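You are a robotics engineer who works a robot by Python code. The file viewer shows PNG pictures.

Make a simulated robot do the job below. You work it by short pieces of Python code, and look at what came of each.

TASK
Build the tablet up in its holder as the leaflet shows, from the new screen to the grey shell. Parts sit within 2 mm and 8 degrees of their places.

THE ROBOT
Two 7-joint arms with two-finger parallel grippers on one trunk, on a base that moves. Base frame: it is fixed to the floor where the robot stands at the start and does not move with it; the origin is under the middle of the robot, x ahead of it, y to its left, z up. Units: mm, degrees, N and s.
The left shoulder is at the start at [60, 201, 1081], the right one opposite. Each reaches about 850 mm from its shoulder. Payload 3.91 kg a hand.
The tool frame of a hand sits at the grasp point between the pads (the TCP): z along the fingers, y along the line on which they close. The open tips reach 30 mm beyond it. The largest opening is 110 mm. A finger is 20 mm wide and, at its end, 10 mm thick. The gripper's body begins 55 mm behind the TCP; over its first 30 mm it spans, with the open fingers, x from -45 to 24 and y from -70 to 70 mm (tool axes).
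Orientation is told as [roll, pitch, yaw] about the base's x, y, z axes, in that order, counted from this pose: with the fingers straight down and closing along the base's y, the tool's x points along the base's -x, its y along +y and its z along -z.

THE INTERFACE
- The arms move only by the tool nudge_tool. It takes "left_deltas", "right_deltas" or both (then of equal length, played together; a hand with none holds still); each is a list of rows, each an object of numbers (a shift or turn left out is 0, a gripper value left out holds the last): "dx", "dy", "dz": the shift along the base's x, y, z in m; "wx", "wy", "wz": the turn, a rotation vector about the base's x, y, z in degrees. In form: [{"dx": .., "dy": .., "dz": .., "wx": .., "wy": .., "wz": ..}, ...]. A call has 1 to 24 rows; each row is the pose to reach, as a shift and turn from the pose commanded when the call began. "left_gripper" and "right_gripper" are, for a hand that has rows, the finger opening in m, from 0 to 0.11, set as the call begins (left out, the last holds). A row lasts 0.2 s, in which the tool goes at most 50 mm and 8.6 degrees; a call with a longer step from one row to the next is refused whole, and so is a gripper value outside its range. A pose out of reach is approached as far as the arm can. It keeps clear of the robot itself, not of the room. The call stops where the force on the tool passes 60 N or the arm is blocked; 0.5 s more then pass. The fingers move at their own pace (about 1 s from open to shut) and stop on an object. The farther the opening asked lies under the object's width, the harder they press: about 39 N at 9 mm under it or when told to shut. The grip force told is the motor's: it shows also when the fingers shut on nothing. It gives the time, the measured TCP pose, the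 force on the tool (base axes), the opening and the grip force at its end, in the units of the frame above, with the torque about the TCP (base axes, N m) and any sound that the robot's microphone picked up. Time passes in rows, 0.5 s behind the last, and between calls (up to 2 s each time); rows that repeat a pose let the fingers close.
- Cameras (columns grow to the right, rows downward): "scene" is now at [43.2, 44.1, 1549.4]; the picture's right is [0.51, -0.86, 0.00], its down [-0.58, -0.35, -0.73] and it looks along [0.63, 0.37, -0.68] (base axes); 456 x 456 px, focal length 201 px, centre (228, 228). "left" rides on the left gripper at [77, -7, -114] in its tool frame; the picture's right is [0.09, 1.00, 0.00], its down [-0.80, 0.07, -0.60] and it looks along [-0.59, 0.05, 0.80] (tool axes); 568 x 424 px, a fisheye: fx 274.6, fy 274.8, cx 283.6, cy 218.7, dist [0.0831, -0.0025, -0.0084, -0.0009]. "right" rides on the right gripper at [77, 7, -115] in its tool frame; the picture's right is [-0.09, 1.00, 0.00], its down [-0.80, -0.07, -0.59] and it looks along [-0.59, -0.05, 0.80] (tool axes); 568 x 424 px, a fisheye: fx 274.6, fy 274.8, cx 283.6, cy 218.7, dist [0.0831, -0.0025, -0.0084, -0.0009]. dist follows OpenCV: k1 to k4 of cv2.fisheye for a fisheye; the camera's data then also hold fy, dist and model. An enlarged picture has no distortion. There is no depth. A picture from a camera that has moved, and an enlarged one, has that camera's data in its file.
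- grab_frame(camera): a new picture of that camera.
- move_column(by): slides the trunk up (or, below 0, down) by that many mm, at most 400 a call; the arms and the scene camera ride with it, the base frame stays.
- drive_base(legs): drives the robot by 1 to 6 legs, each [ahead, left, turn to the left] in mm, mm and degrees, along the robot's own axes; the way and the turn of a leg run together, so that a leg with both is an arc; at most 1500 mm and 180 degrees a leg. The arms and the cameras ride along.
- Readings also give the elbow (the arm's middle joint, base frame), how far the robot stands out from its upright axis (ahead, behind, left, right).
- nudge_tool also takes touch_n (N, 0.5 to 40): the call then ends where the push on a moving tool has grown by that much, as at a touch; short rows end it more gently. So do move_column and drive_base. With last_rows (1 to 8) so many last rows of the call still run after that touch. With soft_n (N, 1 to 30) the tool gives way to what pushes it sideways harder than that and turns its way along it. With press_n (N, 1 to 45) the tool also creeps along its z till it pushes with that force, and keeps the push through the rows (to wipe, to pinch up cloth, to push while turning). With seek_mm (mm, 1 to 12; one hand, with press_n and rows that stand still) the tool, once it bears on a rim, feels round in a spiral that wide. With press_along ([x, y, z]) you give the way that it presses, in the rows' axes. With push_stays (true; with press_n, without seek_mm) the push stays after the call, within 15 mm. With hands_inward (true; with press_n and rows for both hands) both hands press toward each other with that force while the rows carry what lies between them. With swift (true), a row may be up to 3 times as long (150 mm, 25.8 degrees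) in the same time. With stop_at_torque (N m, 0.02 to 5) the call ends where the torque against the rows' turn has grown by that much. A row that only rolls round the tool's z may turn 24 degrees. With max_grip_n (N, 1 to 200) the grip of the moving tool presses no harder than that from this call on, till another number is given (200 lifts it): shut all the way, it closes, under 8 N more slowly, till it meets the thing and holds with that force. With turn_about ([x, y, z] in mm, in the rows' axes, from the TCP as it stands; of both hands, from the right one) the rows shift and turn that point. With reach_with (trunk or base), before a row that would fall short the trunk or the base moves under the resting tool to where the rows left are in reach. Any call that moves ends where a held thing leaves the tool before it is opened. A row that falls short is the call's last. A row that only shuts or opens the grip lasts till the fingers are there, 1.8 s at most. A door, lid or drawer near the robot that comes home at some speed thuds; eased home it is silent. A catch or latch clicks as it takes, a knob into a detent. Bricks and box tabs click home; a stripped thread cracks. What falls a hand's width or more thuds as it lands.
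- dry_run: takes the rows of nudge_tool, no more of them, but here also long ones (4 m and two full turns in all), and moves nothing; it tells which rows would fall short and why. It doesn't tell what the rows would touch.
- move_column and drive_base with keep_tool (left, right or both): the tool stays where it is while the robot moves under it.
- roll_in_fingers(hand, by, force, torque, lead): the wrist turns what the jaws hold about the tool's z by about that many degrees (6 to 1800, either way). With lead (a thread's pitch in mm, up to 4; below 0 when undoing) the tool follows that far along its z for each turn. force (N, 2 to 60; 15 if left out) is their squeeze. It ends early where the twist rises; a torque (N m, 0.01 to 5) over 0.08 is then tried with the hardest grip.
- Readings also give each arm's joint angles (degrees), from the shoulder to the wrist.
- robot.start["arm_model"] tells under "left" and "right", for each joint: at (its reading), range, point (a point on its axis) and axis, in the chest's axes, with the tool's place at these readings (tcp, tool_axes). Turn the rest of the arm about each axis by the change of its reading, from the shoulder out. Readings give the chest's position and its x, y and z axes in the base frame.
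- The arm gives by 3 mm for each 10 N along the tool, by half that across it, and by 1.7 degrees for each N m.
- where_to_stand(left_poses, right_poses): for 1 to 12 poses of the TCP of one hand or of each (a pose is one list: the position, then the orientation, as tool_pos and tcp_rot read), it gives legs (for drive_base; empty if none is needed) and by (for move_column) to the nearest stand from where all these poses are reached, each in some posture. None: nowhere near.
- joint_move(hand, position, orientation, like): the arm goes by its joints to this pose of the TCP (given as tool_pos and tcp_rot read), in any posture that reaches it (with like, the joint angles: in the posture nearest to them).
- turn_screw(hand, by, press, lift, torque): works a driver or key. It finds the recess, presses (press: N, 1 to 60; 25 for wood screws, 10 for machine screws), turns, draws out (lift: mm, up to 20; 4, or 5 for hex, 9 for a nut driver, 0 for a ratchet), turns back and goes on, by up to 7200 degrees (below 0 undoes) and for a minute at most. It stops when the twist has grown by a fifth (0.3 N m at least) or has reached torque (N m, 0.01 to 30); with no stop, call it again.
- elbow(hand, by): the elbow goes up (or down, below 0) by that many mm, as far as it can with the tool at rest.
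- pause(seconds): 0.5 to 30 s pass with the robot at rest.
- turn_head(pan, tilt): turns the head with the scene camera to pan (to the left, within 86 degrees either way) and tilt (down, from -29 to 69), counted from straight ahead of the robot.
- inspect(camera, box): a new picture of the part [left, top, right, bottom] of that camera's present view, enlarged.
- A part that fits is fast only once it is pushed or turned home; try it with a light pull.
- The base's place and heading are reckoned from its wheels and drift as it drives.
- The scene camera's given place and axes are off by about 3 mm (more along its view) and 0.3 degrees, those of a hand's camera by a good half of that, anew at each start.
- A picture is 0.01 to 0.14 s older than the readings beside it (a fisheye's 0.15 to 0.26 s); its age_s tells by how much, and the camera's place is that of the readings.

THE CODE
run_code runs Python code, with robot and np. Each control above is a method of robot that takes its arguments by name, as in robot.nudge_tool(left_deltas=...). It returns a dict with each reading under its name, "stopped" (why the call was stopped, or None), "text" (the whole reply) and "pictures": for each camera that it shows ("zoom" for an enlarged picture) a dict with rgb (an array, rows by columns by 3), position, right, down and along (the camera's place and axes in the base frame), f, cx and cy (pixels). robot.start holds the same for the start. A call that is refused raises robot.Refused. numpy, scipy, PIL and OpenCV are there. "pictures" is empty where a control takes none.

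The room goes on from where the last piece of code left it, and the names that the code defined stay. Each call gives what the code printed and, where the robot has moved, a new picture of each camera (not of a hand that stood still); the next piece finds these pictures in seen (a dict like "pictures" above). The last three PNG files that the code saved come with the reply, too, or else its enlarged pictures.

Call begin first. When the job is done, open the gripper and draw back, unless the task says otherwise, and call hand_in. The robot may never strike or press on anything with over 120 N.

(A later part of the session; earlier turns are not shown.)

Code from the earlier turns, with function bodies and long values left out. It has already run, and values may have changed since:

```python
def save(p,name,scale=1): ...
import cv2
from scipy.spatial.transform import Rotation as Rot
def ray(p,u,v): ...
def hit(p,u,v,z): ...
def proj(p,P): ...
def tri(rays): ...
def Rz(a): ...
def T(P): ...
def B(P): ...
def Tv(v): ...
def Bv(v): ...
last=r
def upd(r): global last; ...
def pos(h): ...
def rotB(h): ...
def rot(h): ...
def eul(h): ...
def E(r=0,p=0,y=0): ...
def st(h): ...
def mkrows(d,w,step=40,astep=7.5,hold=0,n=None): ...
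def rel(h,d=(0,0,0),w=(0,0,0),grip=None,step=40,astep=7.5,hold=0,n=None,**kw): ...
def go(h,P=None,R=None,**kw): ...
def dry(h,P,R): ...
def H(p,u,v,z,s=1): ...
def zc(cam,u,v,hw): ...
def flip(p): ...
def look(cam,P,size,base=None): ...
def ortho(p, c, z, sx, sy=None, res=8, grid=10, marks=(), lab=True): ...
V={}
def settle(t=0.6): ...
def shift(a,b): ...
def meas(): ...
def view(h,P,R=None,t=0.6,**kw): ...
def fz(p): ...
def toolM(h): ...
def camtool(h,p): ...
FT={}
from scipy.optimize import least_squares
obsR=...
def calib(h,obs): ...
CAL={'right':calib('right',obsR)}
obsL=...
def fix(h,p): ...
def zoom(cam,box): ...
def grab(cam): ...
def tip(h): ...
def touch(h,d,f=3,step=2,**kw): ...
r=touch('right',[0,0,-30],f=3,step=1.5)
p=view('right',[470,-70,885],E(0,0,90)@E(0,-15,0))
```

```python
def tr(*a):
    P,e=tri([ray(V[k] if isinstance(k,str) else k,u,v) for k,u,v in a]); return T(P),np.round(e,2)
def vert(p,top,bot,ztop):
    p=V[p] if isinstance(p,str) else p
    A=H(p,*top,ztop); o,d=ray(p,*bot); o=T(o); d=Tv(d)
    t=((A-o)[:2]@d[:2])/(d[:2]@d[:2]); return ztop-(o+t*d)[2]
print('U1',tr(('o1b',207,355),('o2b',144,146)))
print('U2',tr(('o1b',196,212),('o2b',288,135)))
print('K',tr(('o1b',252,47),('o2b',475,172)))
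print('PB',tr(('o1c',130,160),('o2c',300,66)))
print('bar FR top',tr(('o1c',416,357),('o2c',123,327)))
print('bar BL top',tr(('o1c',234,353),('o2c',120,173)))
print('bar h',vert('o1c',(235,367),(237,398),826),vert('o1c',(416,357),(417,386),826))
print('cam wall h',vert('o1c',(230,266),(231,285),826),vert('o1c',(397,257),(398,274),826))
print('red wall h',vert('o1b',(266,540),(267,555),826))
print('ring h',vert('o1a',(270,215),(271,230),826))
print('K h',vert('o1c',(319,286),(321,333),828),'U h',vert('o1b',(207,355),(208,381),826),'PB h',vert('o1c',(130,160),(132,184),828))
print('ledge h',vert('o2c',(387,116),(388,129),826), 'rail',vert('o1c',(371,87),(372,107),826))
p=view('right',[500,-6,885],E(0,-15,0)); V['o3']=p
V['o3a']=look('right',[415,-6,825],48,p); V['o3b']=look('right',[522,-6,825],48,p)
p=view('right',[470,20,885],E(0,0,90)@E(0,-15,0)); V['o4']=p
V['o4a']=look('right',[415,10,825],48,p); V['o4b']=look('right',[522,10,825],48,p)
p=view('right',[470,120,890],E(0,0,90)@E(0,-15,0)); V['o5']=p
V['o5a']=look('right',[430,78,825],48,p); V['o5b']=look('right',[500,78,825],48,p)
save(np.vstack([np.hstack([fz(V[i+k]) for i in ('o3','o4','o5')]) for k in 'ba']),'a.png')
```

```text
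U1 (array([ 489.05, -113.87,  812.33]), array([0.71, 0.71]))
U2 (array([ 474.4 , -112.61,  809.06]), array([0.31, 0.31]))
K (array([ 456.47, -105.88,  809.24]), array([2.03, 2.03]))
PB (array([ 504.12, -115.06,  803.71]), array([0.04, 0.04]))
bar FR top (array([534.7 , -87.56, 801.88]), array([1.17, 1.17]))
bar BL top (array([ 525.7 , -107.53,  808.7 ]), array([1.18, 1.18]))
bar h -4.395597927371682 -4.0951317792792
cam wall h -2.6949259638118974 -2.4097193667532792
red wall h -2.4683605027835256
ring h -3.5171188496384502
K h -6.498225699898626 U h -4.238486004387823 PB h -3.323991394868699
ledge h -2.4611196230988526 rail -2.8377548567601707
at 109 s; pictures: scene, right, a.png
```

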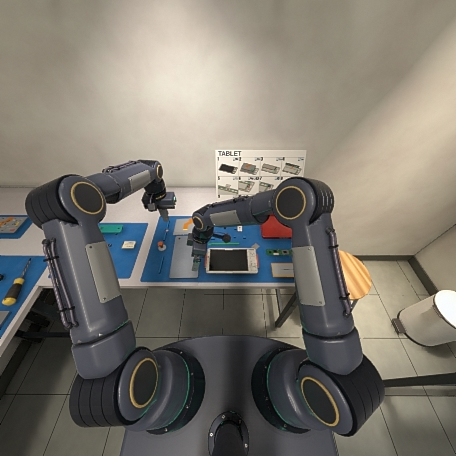

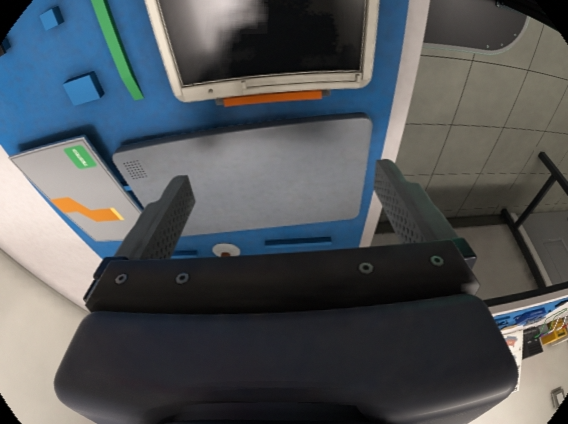

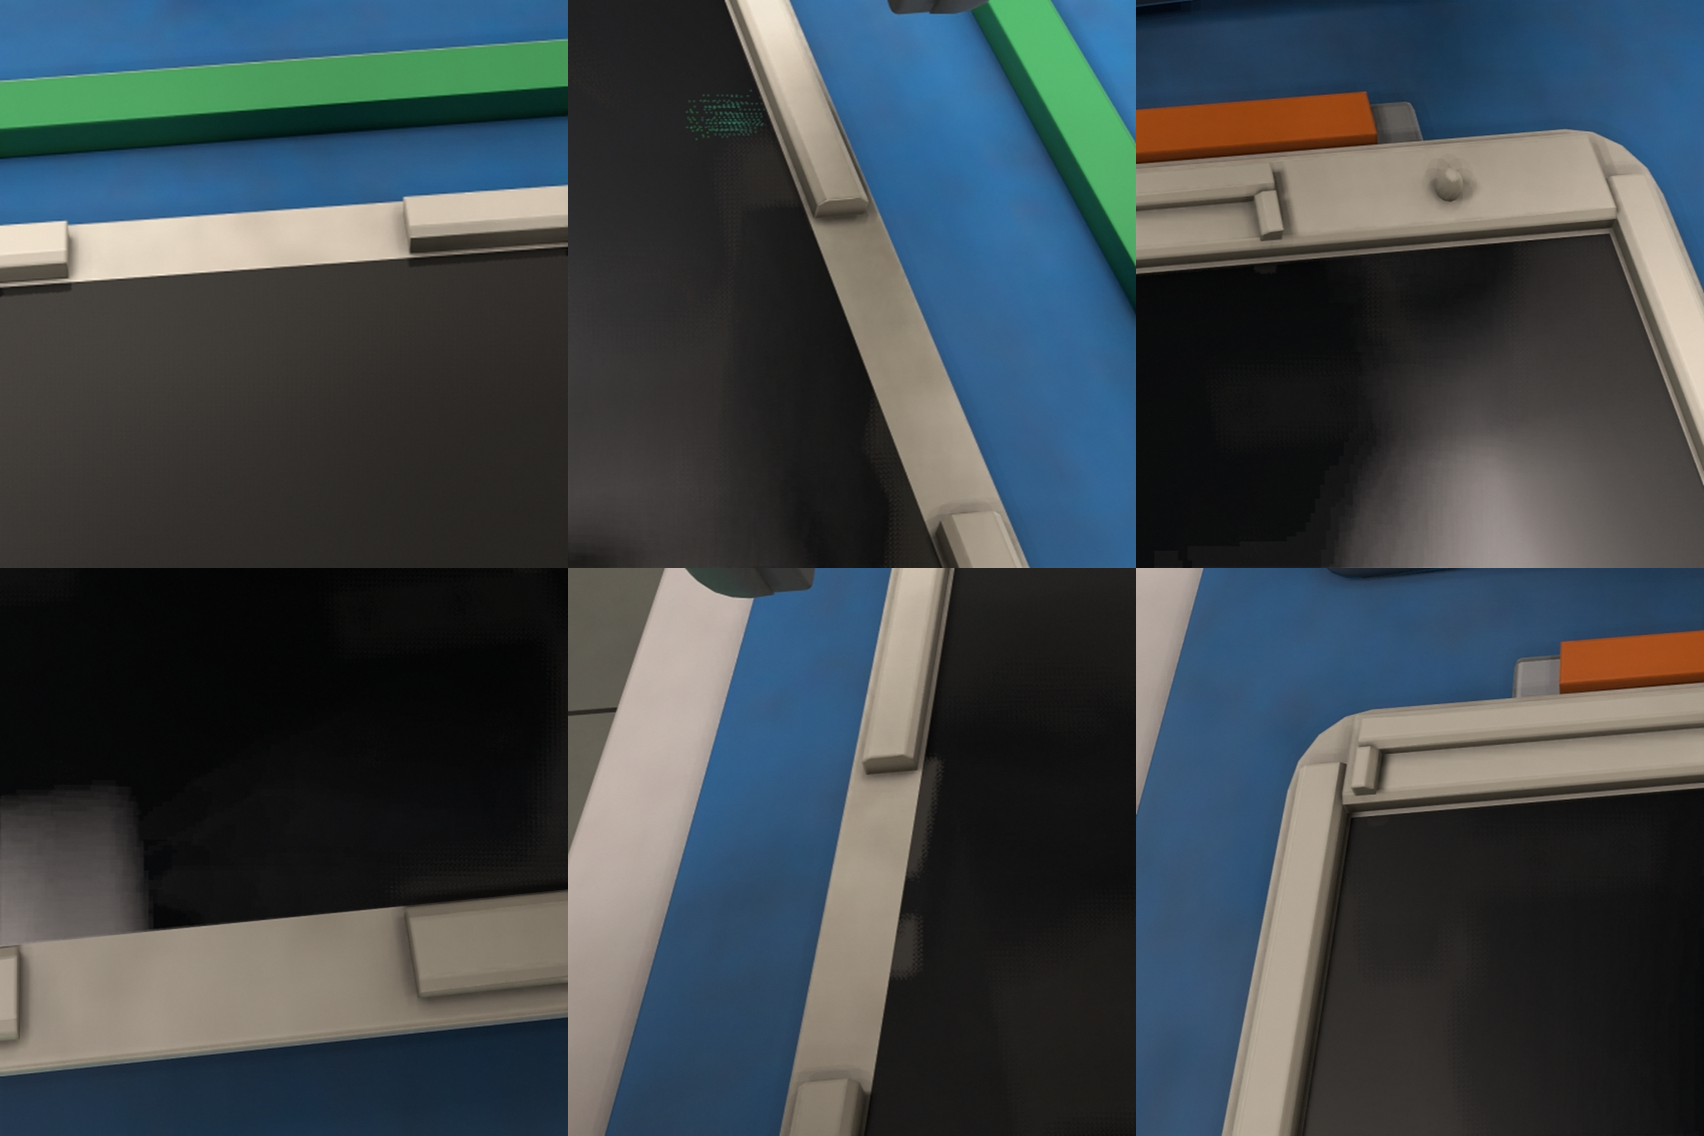

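```python
def uf(p,u,v):
    p=V[p] if isinstance(p,str) else p
    h,w=p['rgb'].shape[:2]; return ((568-u-.5)*w/568-.5,(568-v-.5)*h/568-.5)
def trf(*a): return tr(*[(k,*uf(k,u,v)) for k,u,v in a])
def vf(k,t,b,z): return round(vert(k,uf(k,*t),uf(k,*b),z),2)
print('U1',trf(('o1b',207,355),('o2b',144,146)))
print('U2',trf(('o1b',196,212),('o2b',288,135)))
print('K',trf(('o1b',252,47),('o2b',475,172)))
print('PB',trf(('o1c',130,160),('o2c',300,66)))
print('bar FR top',trf(('o1c',416,357),('o2c',123,327)))
print('bar BL top',trf(('o1c',234,353),('o2c',120,173)))
print('bar h',vf('o1c',(235,367),(237,398),826),vf('o1c',(416,357),(417,386),826))
print('cam wall h',vf('o1c',(230,266),(231,285),826),vf('o1c',(397,257),(398,274),826))
print('red wall h',vf('o1b',(266,540),(267,555),826))
print('ring h',vf('o1a',(270,215),(271,230),826))
print('K h',vf('o1c',(319,286),(321,333),828),'U h',vf('o1b',(207,355),(208,381),826),'PB h',vf('o1c',(130,160),(132,184),828))
print('ledge h',vf('o2c',(387,116),(388,129),826), 'rail',vf('o1c',(371,87),(372,107),826), vf('o3b',(407,218),(410,250),826))
print('gap corner back-left bottom',trf(('o3b',69,275),('o4b',249,218)), 'front-left',trf(('o3a',18,470),('o4a',297,205)))
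```

```text
U1 (array([462.08, -94.8 , 833.66]), array([0.54, 0.54]))
U2 (array([476.84, -95.01, 833.74]), array([0.44, 0.44]))
K (array([ 494.18, -102.11,  836.27]), array([0.45, 0.45]))
PB (array([511.35, -86.02, 836.21]), array([0.42, 0.42]))
bar FR top (array([ 487.47, -109.97,  833.66]), array([0.24, 0.24]))
bar BL top (array([490.51, -94.26, 832.74]), array([0.43, 0.43]))
bar h 4.51 4.19
cam wall h 2.75 2.45
red wall h 2.68
ring h 3.41
K h 6.79 U h 4.48 PB h 3.45
ledge h 2.15 rail 2.93 4.58
gap corner back-left bottom (array([521.74,  13.59, 827.46]), array([0.27, 0.27])) front-left (array([414.27,  14.98, 827.74]), array([0.08, 0.08]))
at 109 s; pictures: none, as the robot has not moved
```

```python
def gray(im): return cv2.cvtColor(im,cv2.COLOR_RGB2GRAY).astype(np.float32)
def dog(im,res):
    g=np.log(gray(im)+12); return cv2.GaussianBlur(g,(0,0),0.15*res)-cv2.GaussianBlur(g,(0,0),1.2*res)
def mkref(p,c,z,sx,sy,res=8): return dict(img=ortho(p,c,z,sx,sy,res,grid=0),c=c,z=z,sx=sx,sy=sy,res=res)
def moved(p,x):
    # shift the hand by x[:3] (table axes) and turn it by x[3] about the vertical through the TCP
    q=dict(p); Rr=Rz(x[3]); t=B(p['tcp'])
    q['position']=t+Rr@(p['position']-t)+Bv(x[:3])
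    for k in('right','down','along'): q[k]=Rr@p[k]
    q['tcp']=p['tcp']+np.array(x[:3]); q['R']=Rr@p['R']; return q
def register(p,ref,m=5,mask=None,usez=True,verbose=False):
    res=ref['res']; tot=np.zeros(4); q=p
    A=dog(ref['img'],res); Hh,W=A.shape
    for it in range(3):
        if it==0:
            Bi=dog(ortho(q,ref['c'],ref['z'],ref['sx']+2*m,ref['sy']+2*m,res,grid=0),res)
            c=cv2.matchTemplate(Bi,A,cv2.TM_CCOEFF_NORMED); j,i=np.unravel_index(c.argmax(),c.shape)
            x=np.array([(j-m*res)/res,(i-m*res)/res,0,0]); q=moved(q,x); tot+=x; continue
        Bi=dog(ortho(q,ref['c'],ref['z'],ref['sx'],ref['sy'],res,grid=0),res)
        Wm=np.eye(2,3,dtype=np.float32)
        cc,Wm=cv2.findTransformECC(A,Bi,Wm,cv2.MOTION_AFFINE,(3,60,1e-5),mask,1)
        uv=np.array([[a,b] for a in np.linspace(.1*W,.9*W,3) for b in np.linspace(.1*Hh,.9*Hh,3)]); uv2=uv@Wm[:,:2].T+Wm[:,2]
        w=lambda uv:np.c_[ref['c'][0]+ref['sx']/2-(uv[:,1]+.5)/res,ref['c'][1]+ref['sy']/2-(uv[:,0]+.5)/res,np.full(len(uv),ref['z'])]
        px=proj(q,B(w(uv2)))
        s=least_squares(lambda x:np.r_[(proj(moved(q,x),B(w(uv)))-px).ravel(),0 if usez else 100*x[2]],np.zeros(4)); q=moved(q,s.x); tot+=s.x
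    q['corr']=tot; q['cc']=cc
    return q
go('right',[470,0,930],E(0,0,45)); p=view('right',[500,-103,875],E()); 
z=look('right',[460,-100,831],80,p); refT=mkref(z,[457,-101],831,66,30); save(ortho(z,[460,-100],831,80,50,res=10),'a.png')
cum=np.zeros(3); t0=z['tcp']
def test(d,**kw):
    global cum
    rel('right',d,**kw); settle(0.5); cum=cum+d
    q=register(look('right',[460,-100,831],80),refT)
    print(np.array(d,float),'err true',q['tcp']-t0-cum,'err read',pos('right')-t0-cum,'yaw %.2f cc %.2f'%(q['corr'][3],q['cc']),T(last['chest position']))
for d in ([0,0,-2],[0,0,-2],[0,0,2],[0,0,2],[0,0,5],[0,0,-5],[1,0,0],[1,0,0],[-1,0,0],[-1,0,0],[0,1,0],[0,1,0],[0,-2,0]): test(d)
```

```text
[ 0.  0. -2.] err true [-0.14 -0.28 -0.04] err read [0.37 0.25 0.4 ] yaw -0.01 cc 0.99 [   2.55    3.61 1081.  ]
[ 0.  0. -2.] err true [-0.3  -0.5   0.16] err read [-0.77 -0.94  1.  ] yaw -0.01 cc 1.00 [   2.55    3.61 1081.  ]
[0. 0. 2.] err true [-0.35 -0.08  0.56] err read [-0.83  0.36  0.7 ] yaw -0.01 cc 1.00 [   2.46    3.66 1081.  ]
[0. 0. 2.] err true [-0.44  0.48  0.49] err read [-0.82  0.59  1.9 ] yaw -0.00 cc 0.99 [   2.46    3.66 1081.  ]
[0. 0. 5.] err true [-0.24  0.29  0.38] err read [-0.34  1.01  1.2 ] yaw -0.01 cc 0.99 [   2.46    3.66 1081.  ]
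[ 0.  0. -5.] err true [-0.57 -0.08 -0.36] err read [-0.18  0.68  0.2 ] yaw -0.00 cc 0.99 [   2.46    3.66 1081.  ]
[1. 0. 0.] err true [-0.52 -0.71  0.06] err read [-1.18 -0.71  0.  ] yaw -0.02 cc 1.00 [   2.55    3.61 1081.  ]
[1. 0. 0.] err true [-0.61 -0.32  0.26] err read [-1.57  1.14  1.2 ] yaw -0.01 cc 0.99 [   2.55    3.61 1081.  ]
[-1.  0.  0.] err true [ 0.41 -0.34  0.31] err read [-0.57  1.14  1.3 ] yaw -0.02 cc 0.99 [   2.55    3.61 1081.  ]
[-1.  0.  0.] err true [ 0.36 -0.53  0.14] err read [ 0.06 -0.5   1.6 ] yaw -0.01 cc 0.99 [   2.55    3.61 1081.  ]
[0. 1. 0.] err true [0.27 0.11 0.66] err read [-0.11 -0.59  1.1 ] yaw 0.01 cc 0.99 [   2.46    3.66 1081.  ]
[0. 1. 0.] err true [ 0.27 -1.    0.64] err read [-0.11 -1.59  1.1 ] yaw -0.00 cc 0.99 [   2.46    3.66 1081.  ]
[ 0. -2.  0.] err true [ 0.18 -0.28  0.46] err read [-0.32  0.65  0.8 ] yaw -0.01 cc 0.99 [   2.46    3.66 1081.  ]
at 127 s; pictures: scene, right, a.png
```

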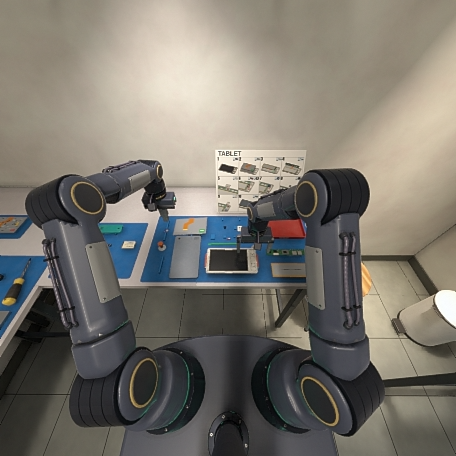

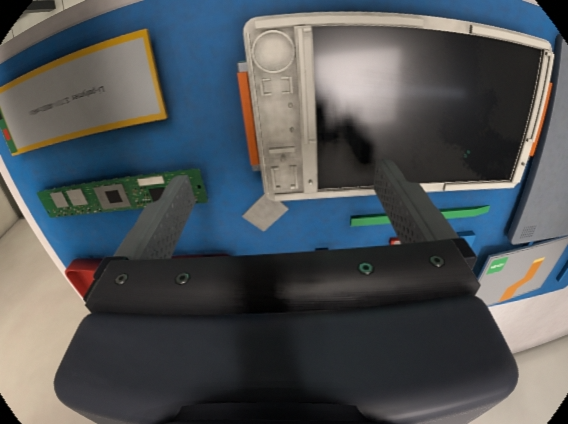

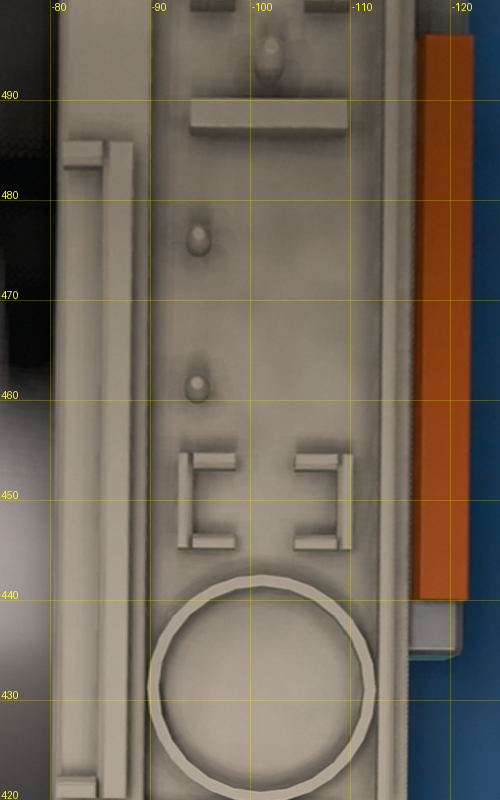

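```python
C={h:[pos(h),rot(h)] for h in('left','right')}
RES={h:[] for h in C}
def rel(h,d=(0,0,0),w=(0,0,0),grip=None,step=40,astep=7.5,hold=0,n=None,quiet=False,**kw):
    d=np.array(d,float); w=np.array(w,float)
    rows=mkrows(d,w,step,astep,hold,n)
    if len(rows)>24:
        k=int(np.ceil(len(rows)/20))
        for i in range(k):
            r=rel(h,d/k,w/k,grip,step,astep,hold if i==k-1 else 0,quiet=quiet,**kw)
            if r['stopped']: break
        return r
    a={h+'_deltas':rows}
    if grip is not None: a[h+'_gripper']=grip/1000
    r=upd(robot.nudge_tool(**a,**kw))
    if r['stopped']:
        if not quiet: print('STOPPED',r['stopped'])
        L=np.linalg.norm(d)
        if L>0 and 'lies on the row' in r['stopped']:
            f=np.clip((pos(h)-C[h][0])@d/L**2,0,1); C[h]=[C[h][0]+f*d,Rot.from_rotvec(f*w,degrees=True).as_matrix()@C[h][1]]
        else: C[h]=[pos(h),rot(h)]
    else:
        C[h]=[C[h][0]+d,Rot.from_rotvec(w,degrees=True).as_matrix()@C[h][1]]
        e=pos(h)-C[h][0]; er=Rot.from_matrix(rot(h)@C[h][1].T).as_rotvec(degrees=True)
        if np.linalg.norm(e)>5 or np.linalg.norm(er)>2: print('OFF',h,e,er)
    return r
def go(h,P=None,R=None,**kw):
    d=np.zeros(3) if P is None else np.array(P,float)-C[h][0]
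    w=np.zeros(3) if R is None else Rot.from_matrix(R@C[h][1].T).as_rotvec(degrees=True)
    return rel(h,d,w,**kw)
def err(h): return np.r_[pos(h)-C[h][0],Rot.from_matrix(rot(h)@C[h][1].T).as_rotvec(degrees=True)]
def view(h,P,R=None,t=0.6,**kw):
    go(h,P,R,**kw); settle(t); RES[h].append(err(h)); return grab(h)
def resync(h):
    m=np.mean(RES[h],0); print('resync',h,m,np.std(RES[h],0),len(RES[h])); C[h]=[C[h][0]+m[:3],Rot.from_rotvec(m[3:],degrees=True).as_matrix()@C[h][1]]; RES[h].clear()
def st(h):
    print(h,'pos',pos(h),'cmd',C[h][0],'rpy',eul(h),'F',Tv(last[h+'_wrist_force']),'open',last[h+'_opening'],'grip',last[h+'_finger_force'],[l for l in last['text'].split('\n') if 'sound' in l or 'hear' in l or 'click' in l or 'thud' in l])
view('right',[480,-280,960],E())
p=view('left',[668,130,930],E(0,0,-90),grip=110); V['s1']=look('left',[668,177,810],190,p)
for k,P in dict(FL=(618,254,805),BL=(717,254,805),FR=(618,98,817),BR=(719,98,817),bar=(612,170,808)).items(): V['s1'+k]=look('left',P,45,p)
p=view('left',[620,110,930],E(0,0,-90)); 
for k,P in dict(FL=(618,254,805),BL=(717,254,805),FR=(618,98,817),BR=(719,98,817),bar=(612,170,808)).items(): V['s2'+k]=look('left',P,45,p)
save(ortho(V['s1'],[668,177],810,130,190,res=5),'a.png')
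save(np.vstack([np.hstack([cv2.resize(V[i+k]['rgb'],(400,400)) for k in ('FL','BL','FR','BR')]) for i in('s1','s2')]),'b.png')
```

```text
Traceback (most recent call last):
  File "code29", line 42, in <module>
    for k,P in dict(FL=(618,254,805),BL=(717,254,805),FR=(618,98,817),BR=(719,98,817),bar=(612,170,808)).items(): V['s2'+k]=look('left',P,45,p)
                                                                                                                            ~~~~^^^^^^^^^^^^^^^
  File "code13", line 10, in look
    return zoom(cam,box)
  File "code24", line 12, in zoom
    p=robot.inspect(camera=cam,box=[int(round(b)) for b in box])['pictures']['zoom']
      ~~~~~~~~~~~~~^^^^^^^^^^^^^^^^^^^^^^^^^^^^^^^^^^^^^^^^^^^^^
Refused: -17 is not a number from 0 to 424
at 134 s; pictures: scene, right, left, 360_zoom.png, 361_zoom.png, 362_zoom.png
```

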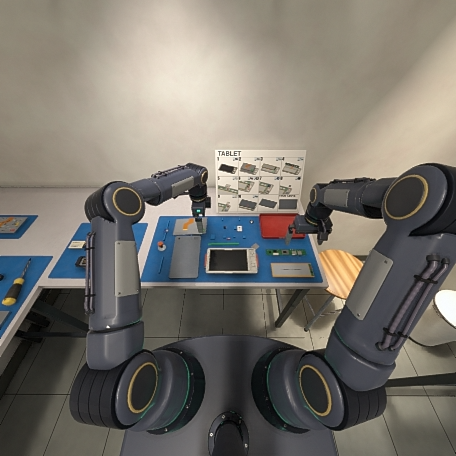

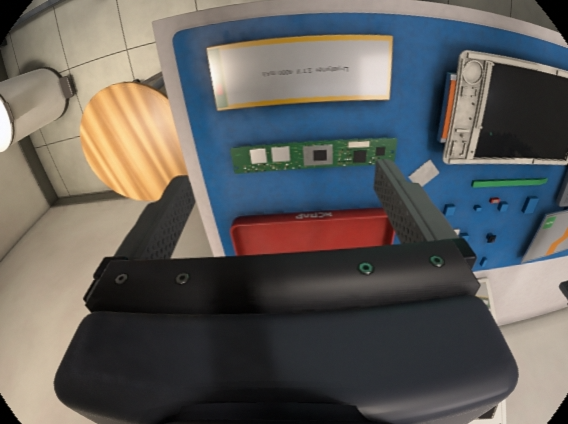

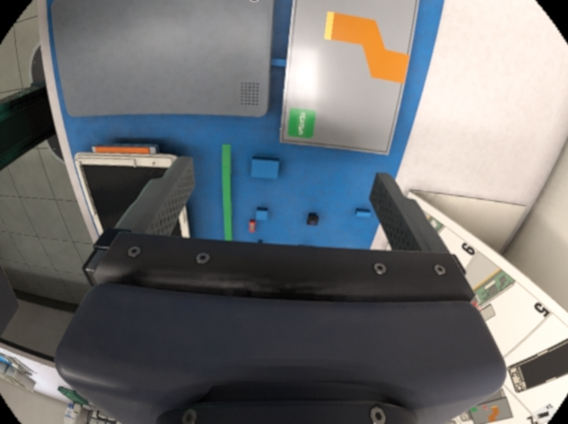

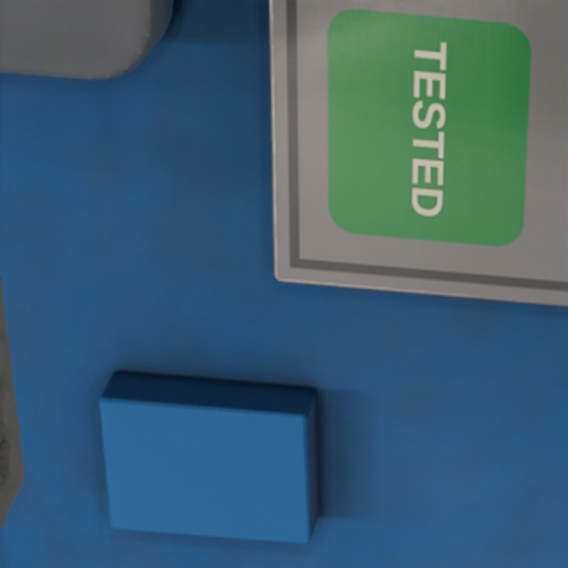

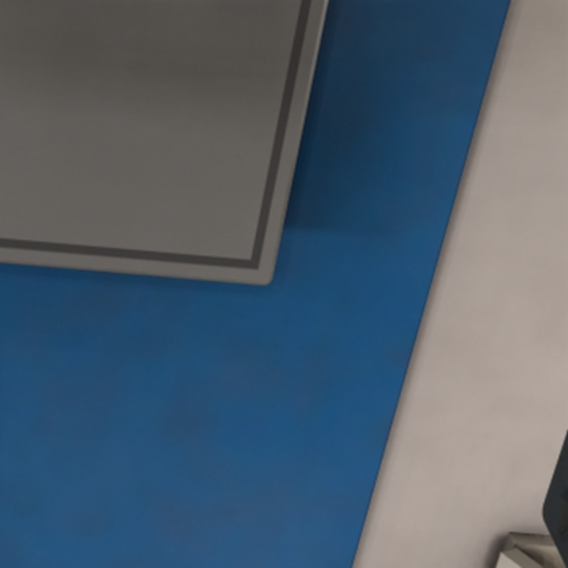

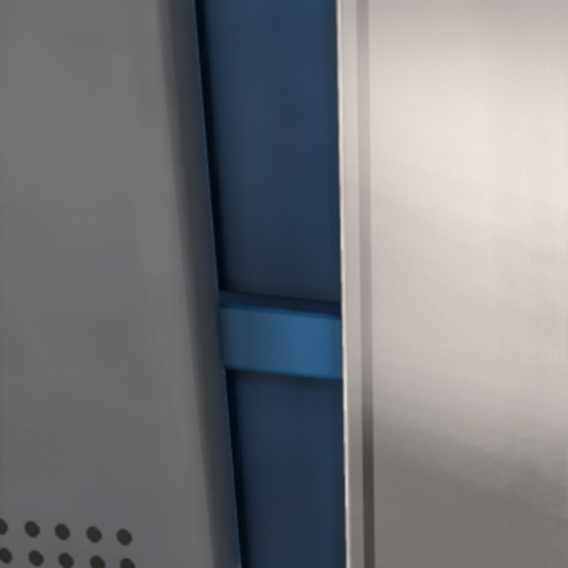

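```python
p=view('left',[668,225,915],E(0,0,-90)); 
for k,P in dict(FL=(618,254,805),BL=(717,254,805),FR=(618,98,817),BR=(719,98,817),bar=(612,170,808)).items(): V['s2'+k]=look('left',P,45,p)
save(ortho(V['s1'],[668,177],810,130,190,res=4),'a.png')
save(np.vstack([np.hstack([cv2.resize(V[i+k]['rgb'],(400,400)) for k in ('FL','BL','FR','BR')]) for i in('s1','s2')]),'b.png')
print([V[i+k]['rgb'].shape for k in ('FL','BL','FR','BR') for i in ('s1','s2')]); save(V['s2bar'],'c.png')
```

```text
[(568, 568, 3), (568, 568, 3), (568, 568, 3), (568, 568, 3), (568, 568, 3), (568, 568, 3), (568, 568, 3), (568, 568, 3)]
at 136 s; pictures: scene, left, a.png, b.png, c.png
```

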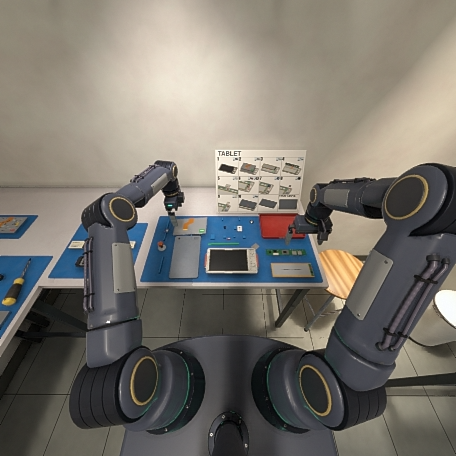

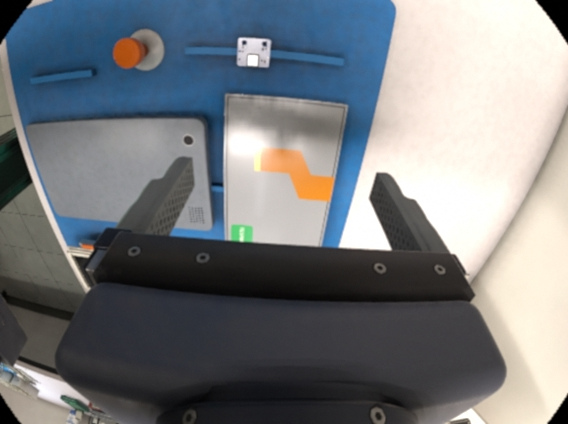

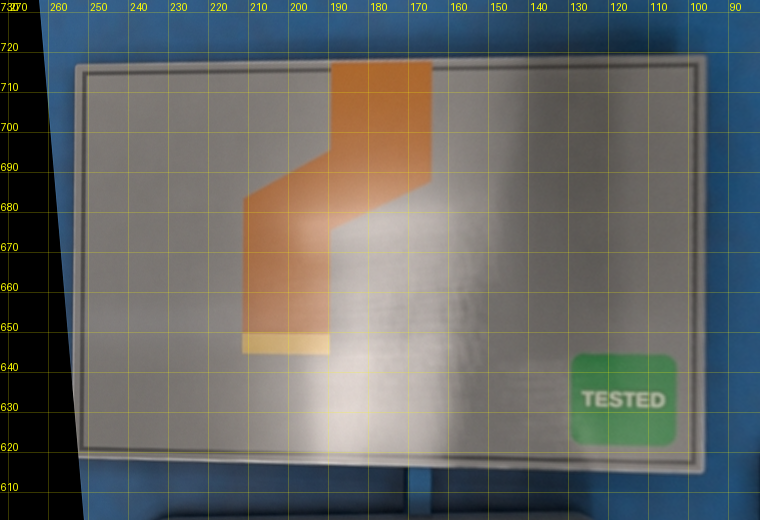

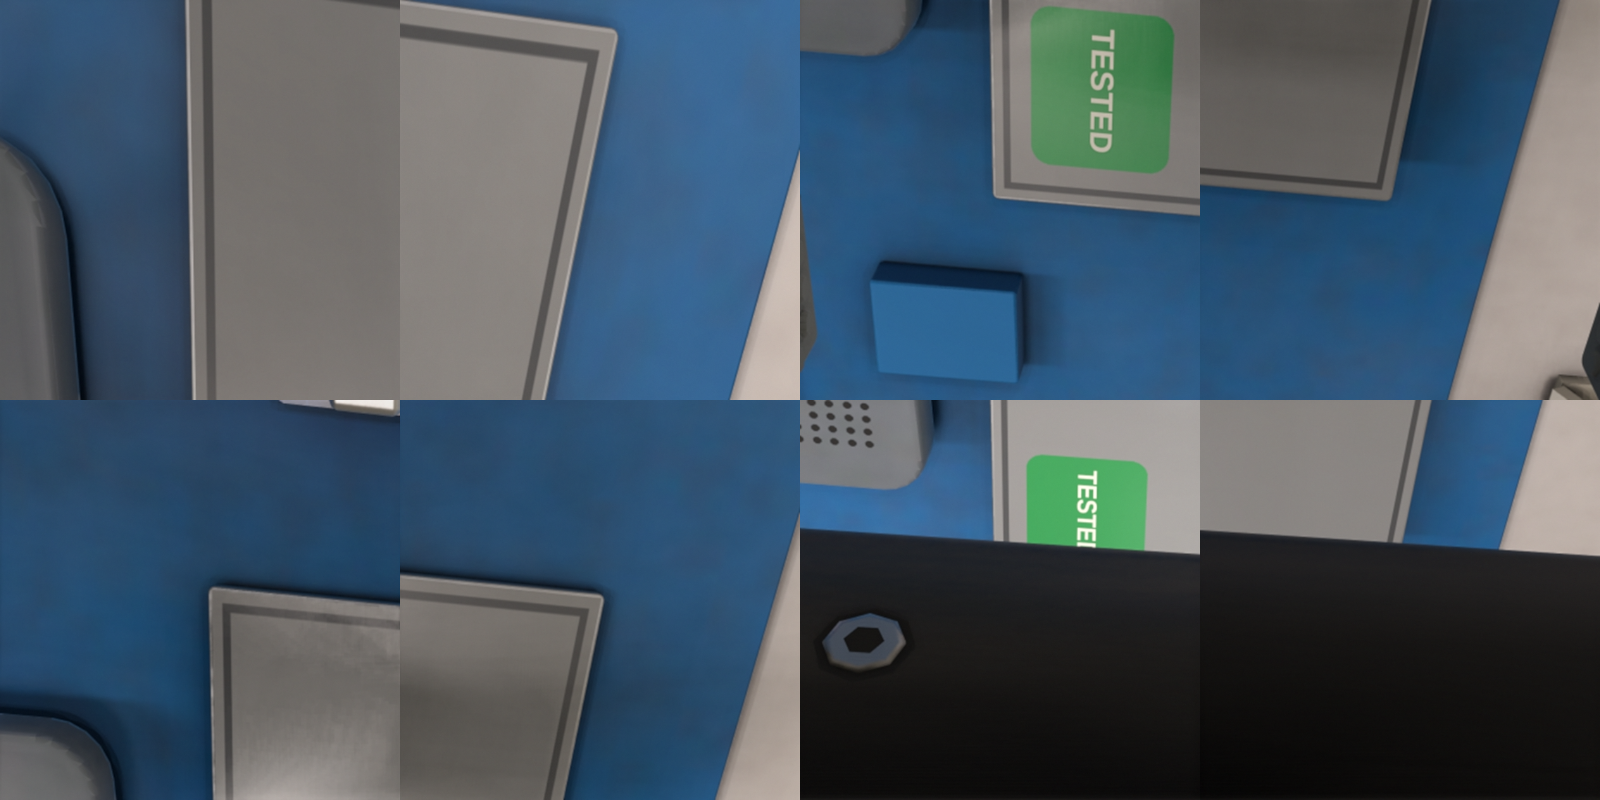

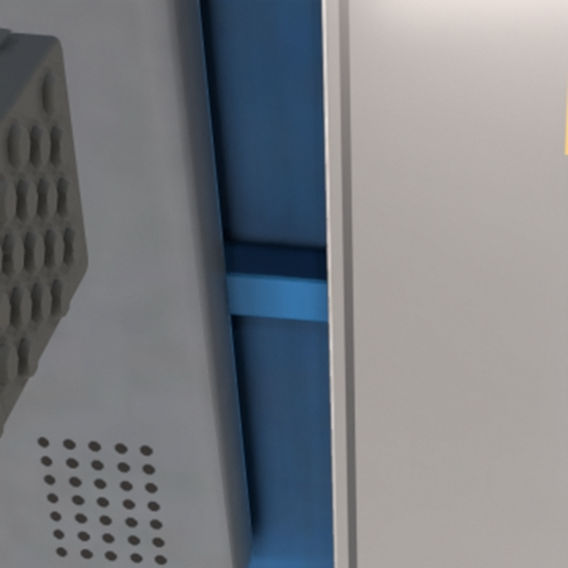

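```python
k=568/400
ob=[('s1BL',(1,1),218,31),('s1FR',(-1,-1),194,197),('s1BR',(1,-1),191,200),('s2FL',(-1,1),210,187),('s2BL',(1,1),204,195)]
def corner(x,s): return x[:3]+E(x[3],0,x[4])@np.array([s[0]*x[5]/2,s[1]*x[6]/2,0])
f=lambda x:np.r_[np.concatenate([proj(V[n],B(corner(x,s)))[0]-np.array([u,v])*k for n,s,u,v in ob]),3*(corner(x,(1,1))[2]-804.8)]
s=least_squares(f,[668,177,810,-4,0,100,155]); print(s.x,s.fun); xs=s.x
for c in ((1,1),(-1,1),(1,-1),(-1,-1)): print(corner(xs,c))
print('bar',tr(('s1bar',341,315),('s2bar',328,281)),tr(('s1bar',342,378),('s2bar',328,322)))
print('barh',vert('s2bar',(326,281),(325,250),807.8))
print('shell dot',tr(('s1bar',124,537),('s2bar',146,451)))
print(H(V['s1bar'],219,310,806),H(V['s1bar'],195,0,803),H(V['s1bar'],238,567,803))
```

```text
[667.69 177.17 808.65  -5.75  -0.52 101.62 157.58] [  2.61  -4.68  -0.72  -1.17  -0.73   1.09   0.43   2.59  -2.45   5.48
 -12.13]
[719.21 255.1  800.76]
[617.59 256.02 800.76]
[717.79  98.32 816.54]
[616.18  99.23 816.54]
bar (array([615.69, 169.03, 804.25]), array([0.21, 0.21])) (array([615.51, 163.22, 804.32]), array([0.16, 0.16]))
barh 6.63642317861968
shell dot (array([593.85, 147.78, 812.86]), array([0.18, 0.18]))
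[603.54 168.69 806.  ] [602.61 194.38 803.  ] [602.95 143.26 803.  ]
at 136 s; pictures: none, as the robot has not moved
```

```python
def f(x):
    return np.r_[np.concatenate([proj(moved(V[n],np.r_[x[7:10] if n[1]=='1' else x[10:13],0]),B(corner(x,s)))[0]-np.array([u,v])*k for n,s,u,v in ob]),10*(corner(x,(1,1))[2]-804.8),x[7:]/0.8]
s=least_squares(f,np.r_[xs,np.zeros(6)]); print(s.x,s.fun); xs=s.x
for c in ((1,1),(-1,1),(1,-1),(-1,-1)): print(corner(xs,c))
p=view('left',[469,15,900],E(0,0,-90)); V['pL']=look('left',[469,65,830],125,p)
V['pLf']=look('left',[425,70,830],45,p); V['pLb']=look('left',[512,70,830],45,p); V['pM']=look('left',[469,0,830],190,p)
p=view('left',[469,-140,900],E(0,0,-90)); V['pR']=look('left',[469,-90,830],125,p); V['pRf']=look('left',[425,-82,830],45,p); V['pRb']=look('left',[512,-82,830],45,p)
save(np.vstack([np.hstack([ortho(V['pL'+i],[x,75],831.5,30,30,res=18,grid=5),ortho(V['pR'+i],[x,-85],831.5,30,30,res=18,grid=5)]) for i,x in(('b',515),('f',422))]),'a.png')
```

```text
[667.66 178.44 812.2   -5.49  -0.37 100.23 154.85   0.18   1.15  -0.02
  -0.18  -1.15   0.5 ] [-0.12 -0.13  0.14 -0.12  0.09  0.14 -0.09 -0.18  0.05  0.37 -0.07  0.23
  1.43 -0.03 -0.23 -1.43  0.63]
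[718.28 255.18 804.79]
[618.05 255.84 804.79]
[717.27 101.05 819.61]
[617.05 101.7  819.61]
at 142 s; pictures: scene, left, a.png
```

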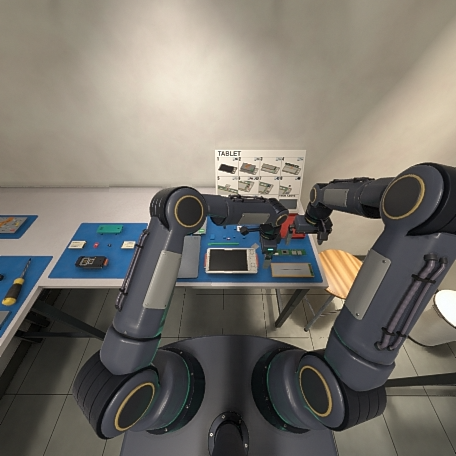

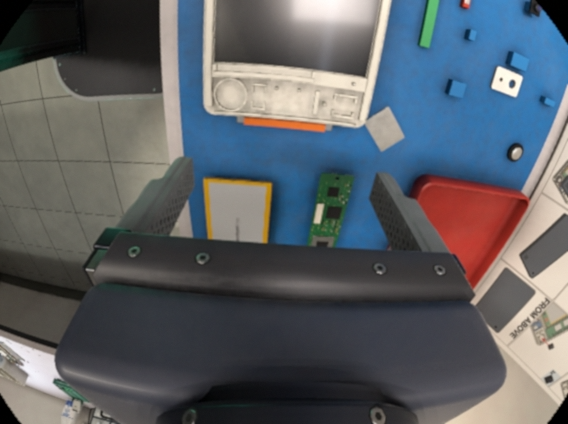

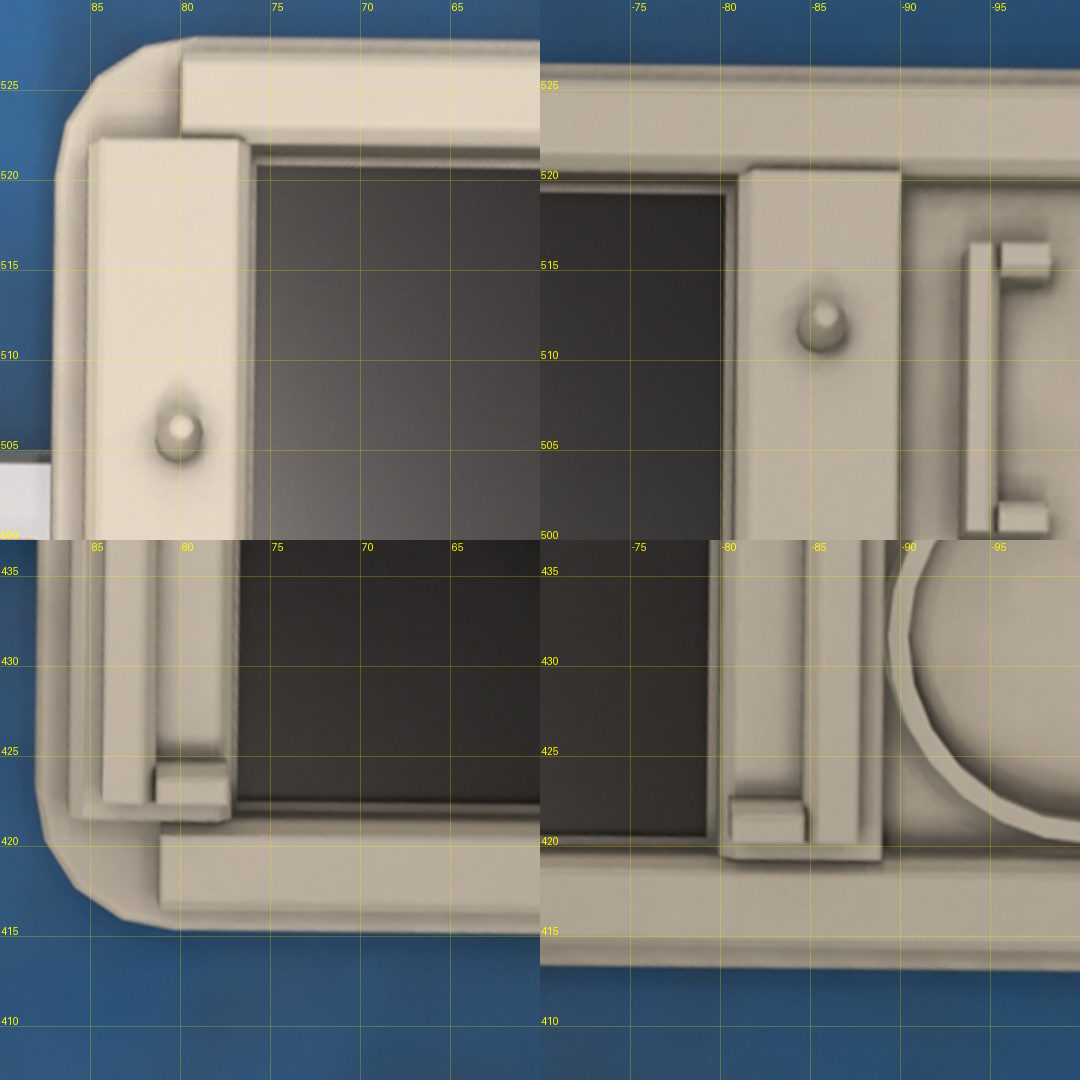

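```python
from scipy.ndimage import map_coordinates
def refpts(ref,uv): return np.c_[ref['c'][0]+ref['sx']/2-(uv[:,1]+.5)/ref['res'],ref['c'][1]+ref['sy']/2-(uv[:,0]+.5)/ref['res'],np.full(len(uv),ref['z'])]
def mkref(p,c,z,sx,sy,res=8,keep=None):
    ref=dict(img=ortho(p,c,z,sx,sy,res,grid=0),c=c,z=z,sx=sx,sy=sy,res=res,p=p)
    Hh,W=ref['img'].shape[:2]; uv=np.stack(np.meshgrid(np.arange(W),np.arange(Hh)),-1).reshape(-1,2).astype(float)
    P=refpts(ref,uv); ref['mask']=(np.ones(len(P),bool) if keep is None else keep(P[:,0],P[:,1])).reshape(Hh,W)
    return ref
def register(p,ref,m=4,keep=None,usez=True):
    res=ref['res']; tot=np.zeros(4); q=p; M=int(m*res)
    A=dog(ref['img'],res); Hh,W=A.shape; mask=ref['mask'].copy()
    jj,ii=np.nonzero(mask); uv=np.c_[ii,jj].astype(float)
    if keep is not None:
        P=refpts(ref,uv); k=keep(P[:,0],P[:,1]); mask[jj[~k],ii[~k]]=False; uv=uv[k]
    uv=uv[::max(1,len(uv)//20000)]; a=A[uv[:,1].astype(int),uv[:,0].astype(int)]; c0=uv.mean(0); L=np.abs(uv-c0).max()
    for it in range(3):
        Bi=dog(ortho(q,ref['c'],ref['z'],ref['sx']+2*m,ref['sy']+2*m,res,grid=0),res)
        if it==0:
            c=cv2.matchTemplate(np.clip(Bi,-.15,.15),np.clip(A,-.15,.15),cv2.TM_CCORR_NORMED,mask=mask.astype(np.float32)); c[~np.isfinite(c)]=0; j,i=np.unravel_index(c.argmax(),c.shape)
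            x=np.array([(j-M)/res,(i-M)/res,0,0]); q=moved(q,x); tot+=x; continue
        def wp(x,uv): d=(uv-c0)/L; return uv+x[:2]+(x[2] if usez else 0)*d+x[3]*d[:,::-1]*[-1,1]
        def smp(x): w=wp(x,uv)+M; return map_coordinates(Bi,[w[:,1],w[:,0]],order=1,mode='nearest')
        s=least_squares(lambda x:smp(x-[5,5,5,5,0][:5][0]*np.r_[1,1,1,1,0][:5][:4].tolist().__len__()*0 if False else x[:4]-5)*x[4]-a,[5,5,5,5,1],diff_step=0.02,loss='soft_l1',f_scale=0.03)
        x=s.x[:4]-5; cc=np.corrcoef(smp(x),a)[0,1]
        g=uv[np.linspace(0,len(uv)-1,25).astype(int)]; px=proj(q,B(refpts(ref,wp(x,g))))
        s=least_squares(lambda x:np.r_[(proj(moved(q,x),B(refpts(ref,g)))-px).ravel(),0 if usez else 100*x[2]],np.zeros(4)); q=moved(q,s.x); tot+=s.x
    q['corr']=tot; q['cc']=cc
    return q
YF=-0.59
def rect(c,w,l,yaw=YF): return np.array([np.array(c[:2])+Rz(yaw)[:2,:2]@[a*w/2,b*l/2] for a,b in((1,1),(1,-1),(-1,-1),(-1,1))])
p=view('left',[470.7,-1.7,880],E(0,0,-90+YF)); p=view('left',[470.7,-1.7,866],E(0,0,-90+YF)); resync('left')
V['rs']=look('left',[471,55,830],150,p); print(V['rs']['rgb'].shape,V['rs']['f'])
save(ortho(V['rs'],[471,45],828.7,124,100,res=9,marks=[rect([470.7,-1.7],100,155)]),'a.png')
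```

```text
resync left [ 0.35  0.14  0.53  0.01 -0.   -0.1 ] [1.07 0.65 0.8  0.03 0.   0.  ] 7
(568, 568, 3) 403.2
at 145 s; pictures: scene, left, a.png
```

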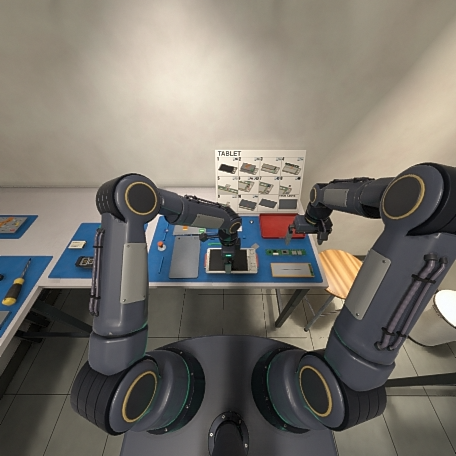

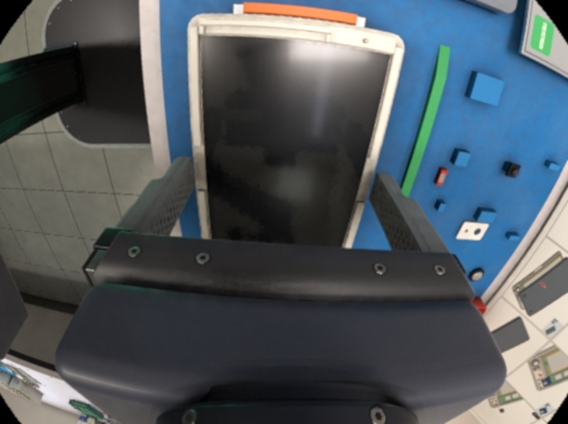

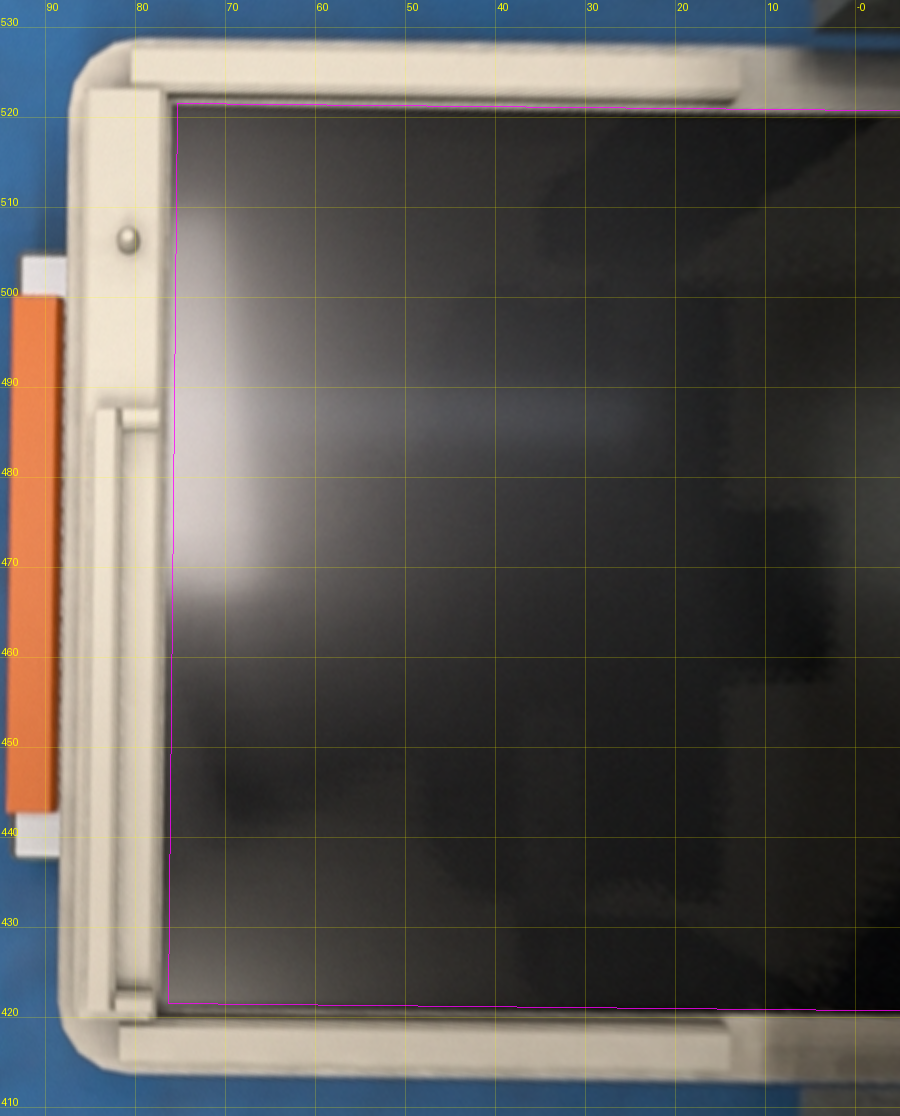

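```python
def mosaic(h,c,z,sx,sy,tile=45,f=1400,base=None):
    p=base if base is not None else grab(h)
    G=np.array([[c[0]+a*sx/2,c[1]+b*sy/2,z] for a in(-1,1) for b in(-1,1)])
    q={k:p[k] for k in('position','right','down','along','tcp','R','op','hand')}; q.update(f=f,cx=0,cy=0)
    uv=proj(q,B(G)); lo=uv.min(0)-10; hi=uv.max(0)+10; q['cx'],q['cy']=-lo; W,Hh=(hi-lo).astype(int)
    nx,ny=int(np.ceil(sx/tile)),int(np.ceil(sy/tile))
    U,Vv=np.meshgrid((np.arange(W)-q['cx'])/f,(np.arange(Hh)-q['cy'])/f)
    acc=np.zeros((Hh,W,3),np.float32); ws=np.zeros((Hh,W),np.float32)
    for i in range(nx):
        for j in range(ny):
            cc=np.array([c[0]-sx/2+(i+.5)*sx/nx,c[1]-sy/2+(j+.5)*sy/ny,z])
            g=proj(p,B(np.array([cc+[a*(sx/nx/2+5),b*(sy/ny/2+5),0] for a in(-1,1) for b in(-1,1)])))
            b=np.r_[np.maximum(g.min(0),0),np.minimum(g.max(0),[568,424])]
            if b[2]-b[0]<8 or b[3]-b[1]<8: continue
            t=zoom(h,b); u=(U*t['f']+t['cx']).astype(np.float32); v=(Vv*t['f']+t['cy']).astype(np.float32)
            th,tw=t['rgb'].shape[:2]
            w=np.clip(np.minimum(np.minimum(u,tw-1-u),np.minimum(v,th-1-v))/60,0,1)**2
            im=cv2.remap(t['rgb'],u,v,cv2.INTER_CUBIC).astype(np.float32)
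            ov=(w>.05)&(ws>.05)
            if ov.sum()>300: im*=np.median((acc[ov].sum(1)/ws[ov]+5)/(im[ov].sum(1)+5))
            acc+=im*w[...,None]; ws+=w
    q['rgb']=np.clip(acc/np.maximum(ws,1e-6)[...,None],0,255).astype(np.uint8)
    return q
import time; t0=time.time()
V['rs']=mosaic('left',[471,55],830,126,80); print(time.time()-t0,V['rs']['rgb'].shape)
SC=np.array([470.7,-1.3])
save(ortho(V['rs'],[471,55],828.7,124,80,res=10,marks=[rect(SC,100,155)]),'a.png')
```

```text
9.832903146743774 (1085, 1569, 3)
at 145 s; pictures: a.png
```

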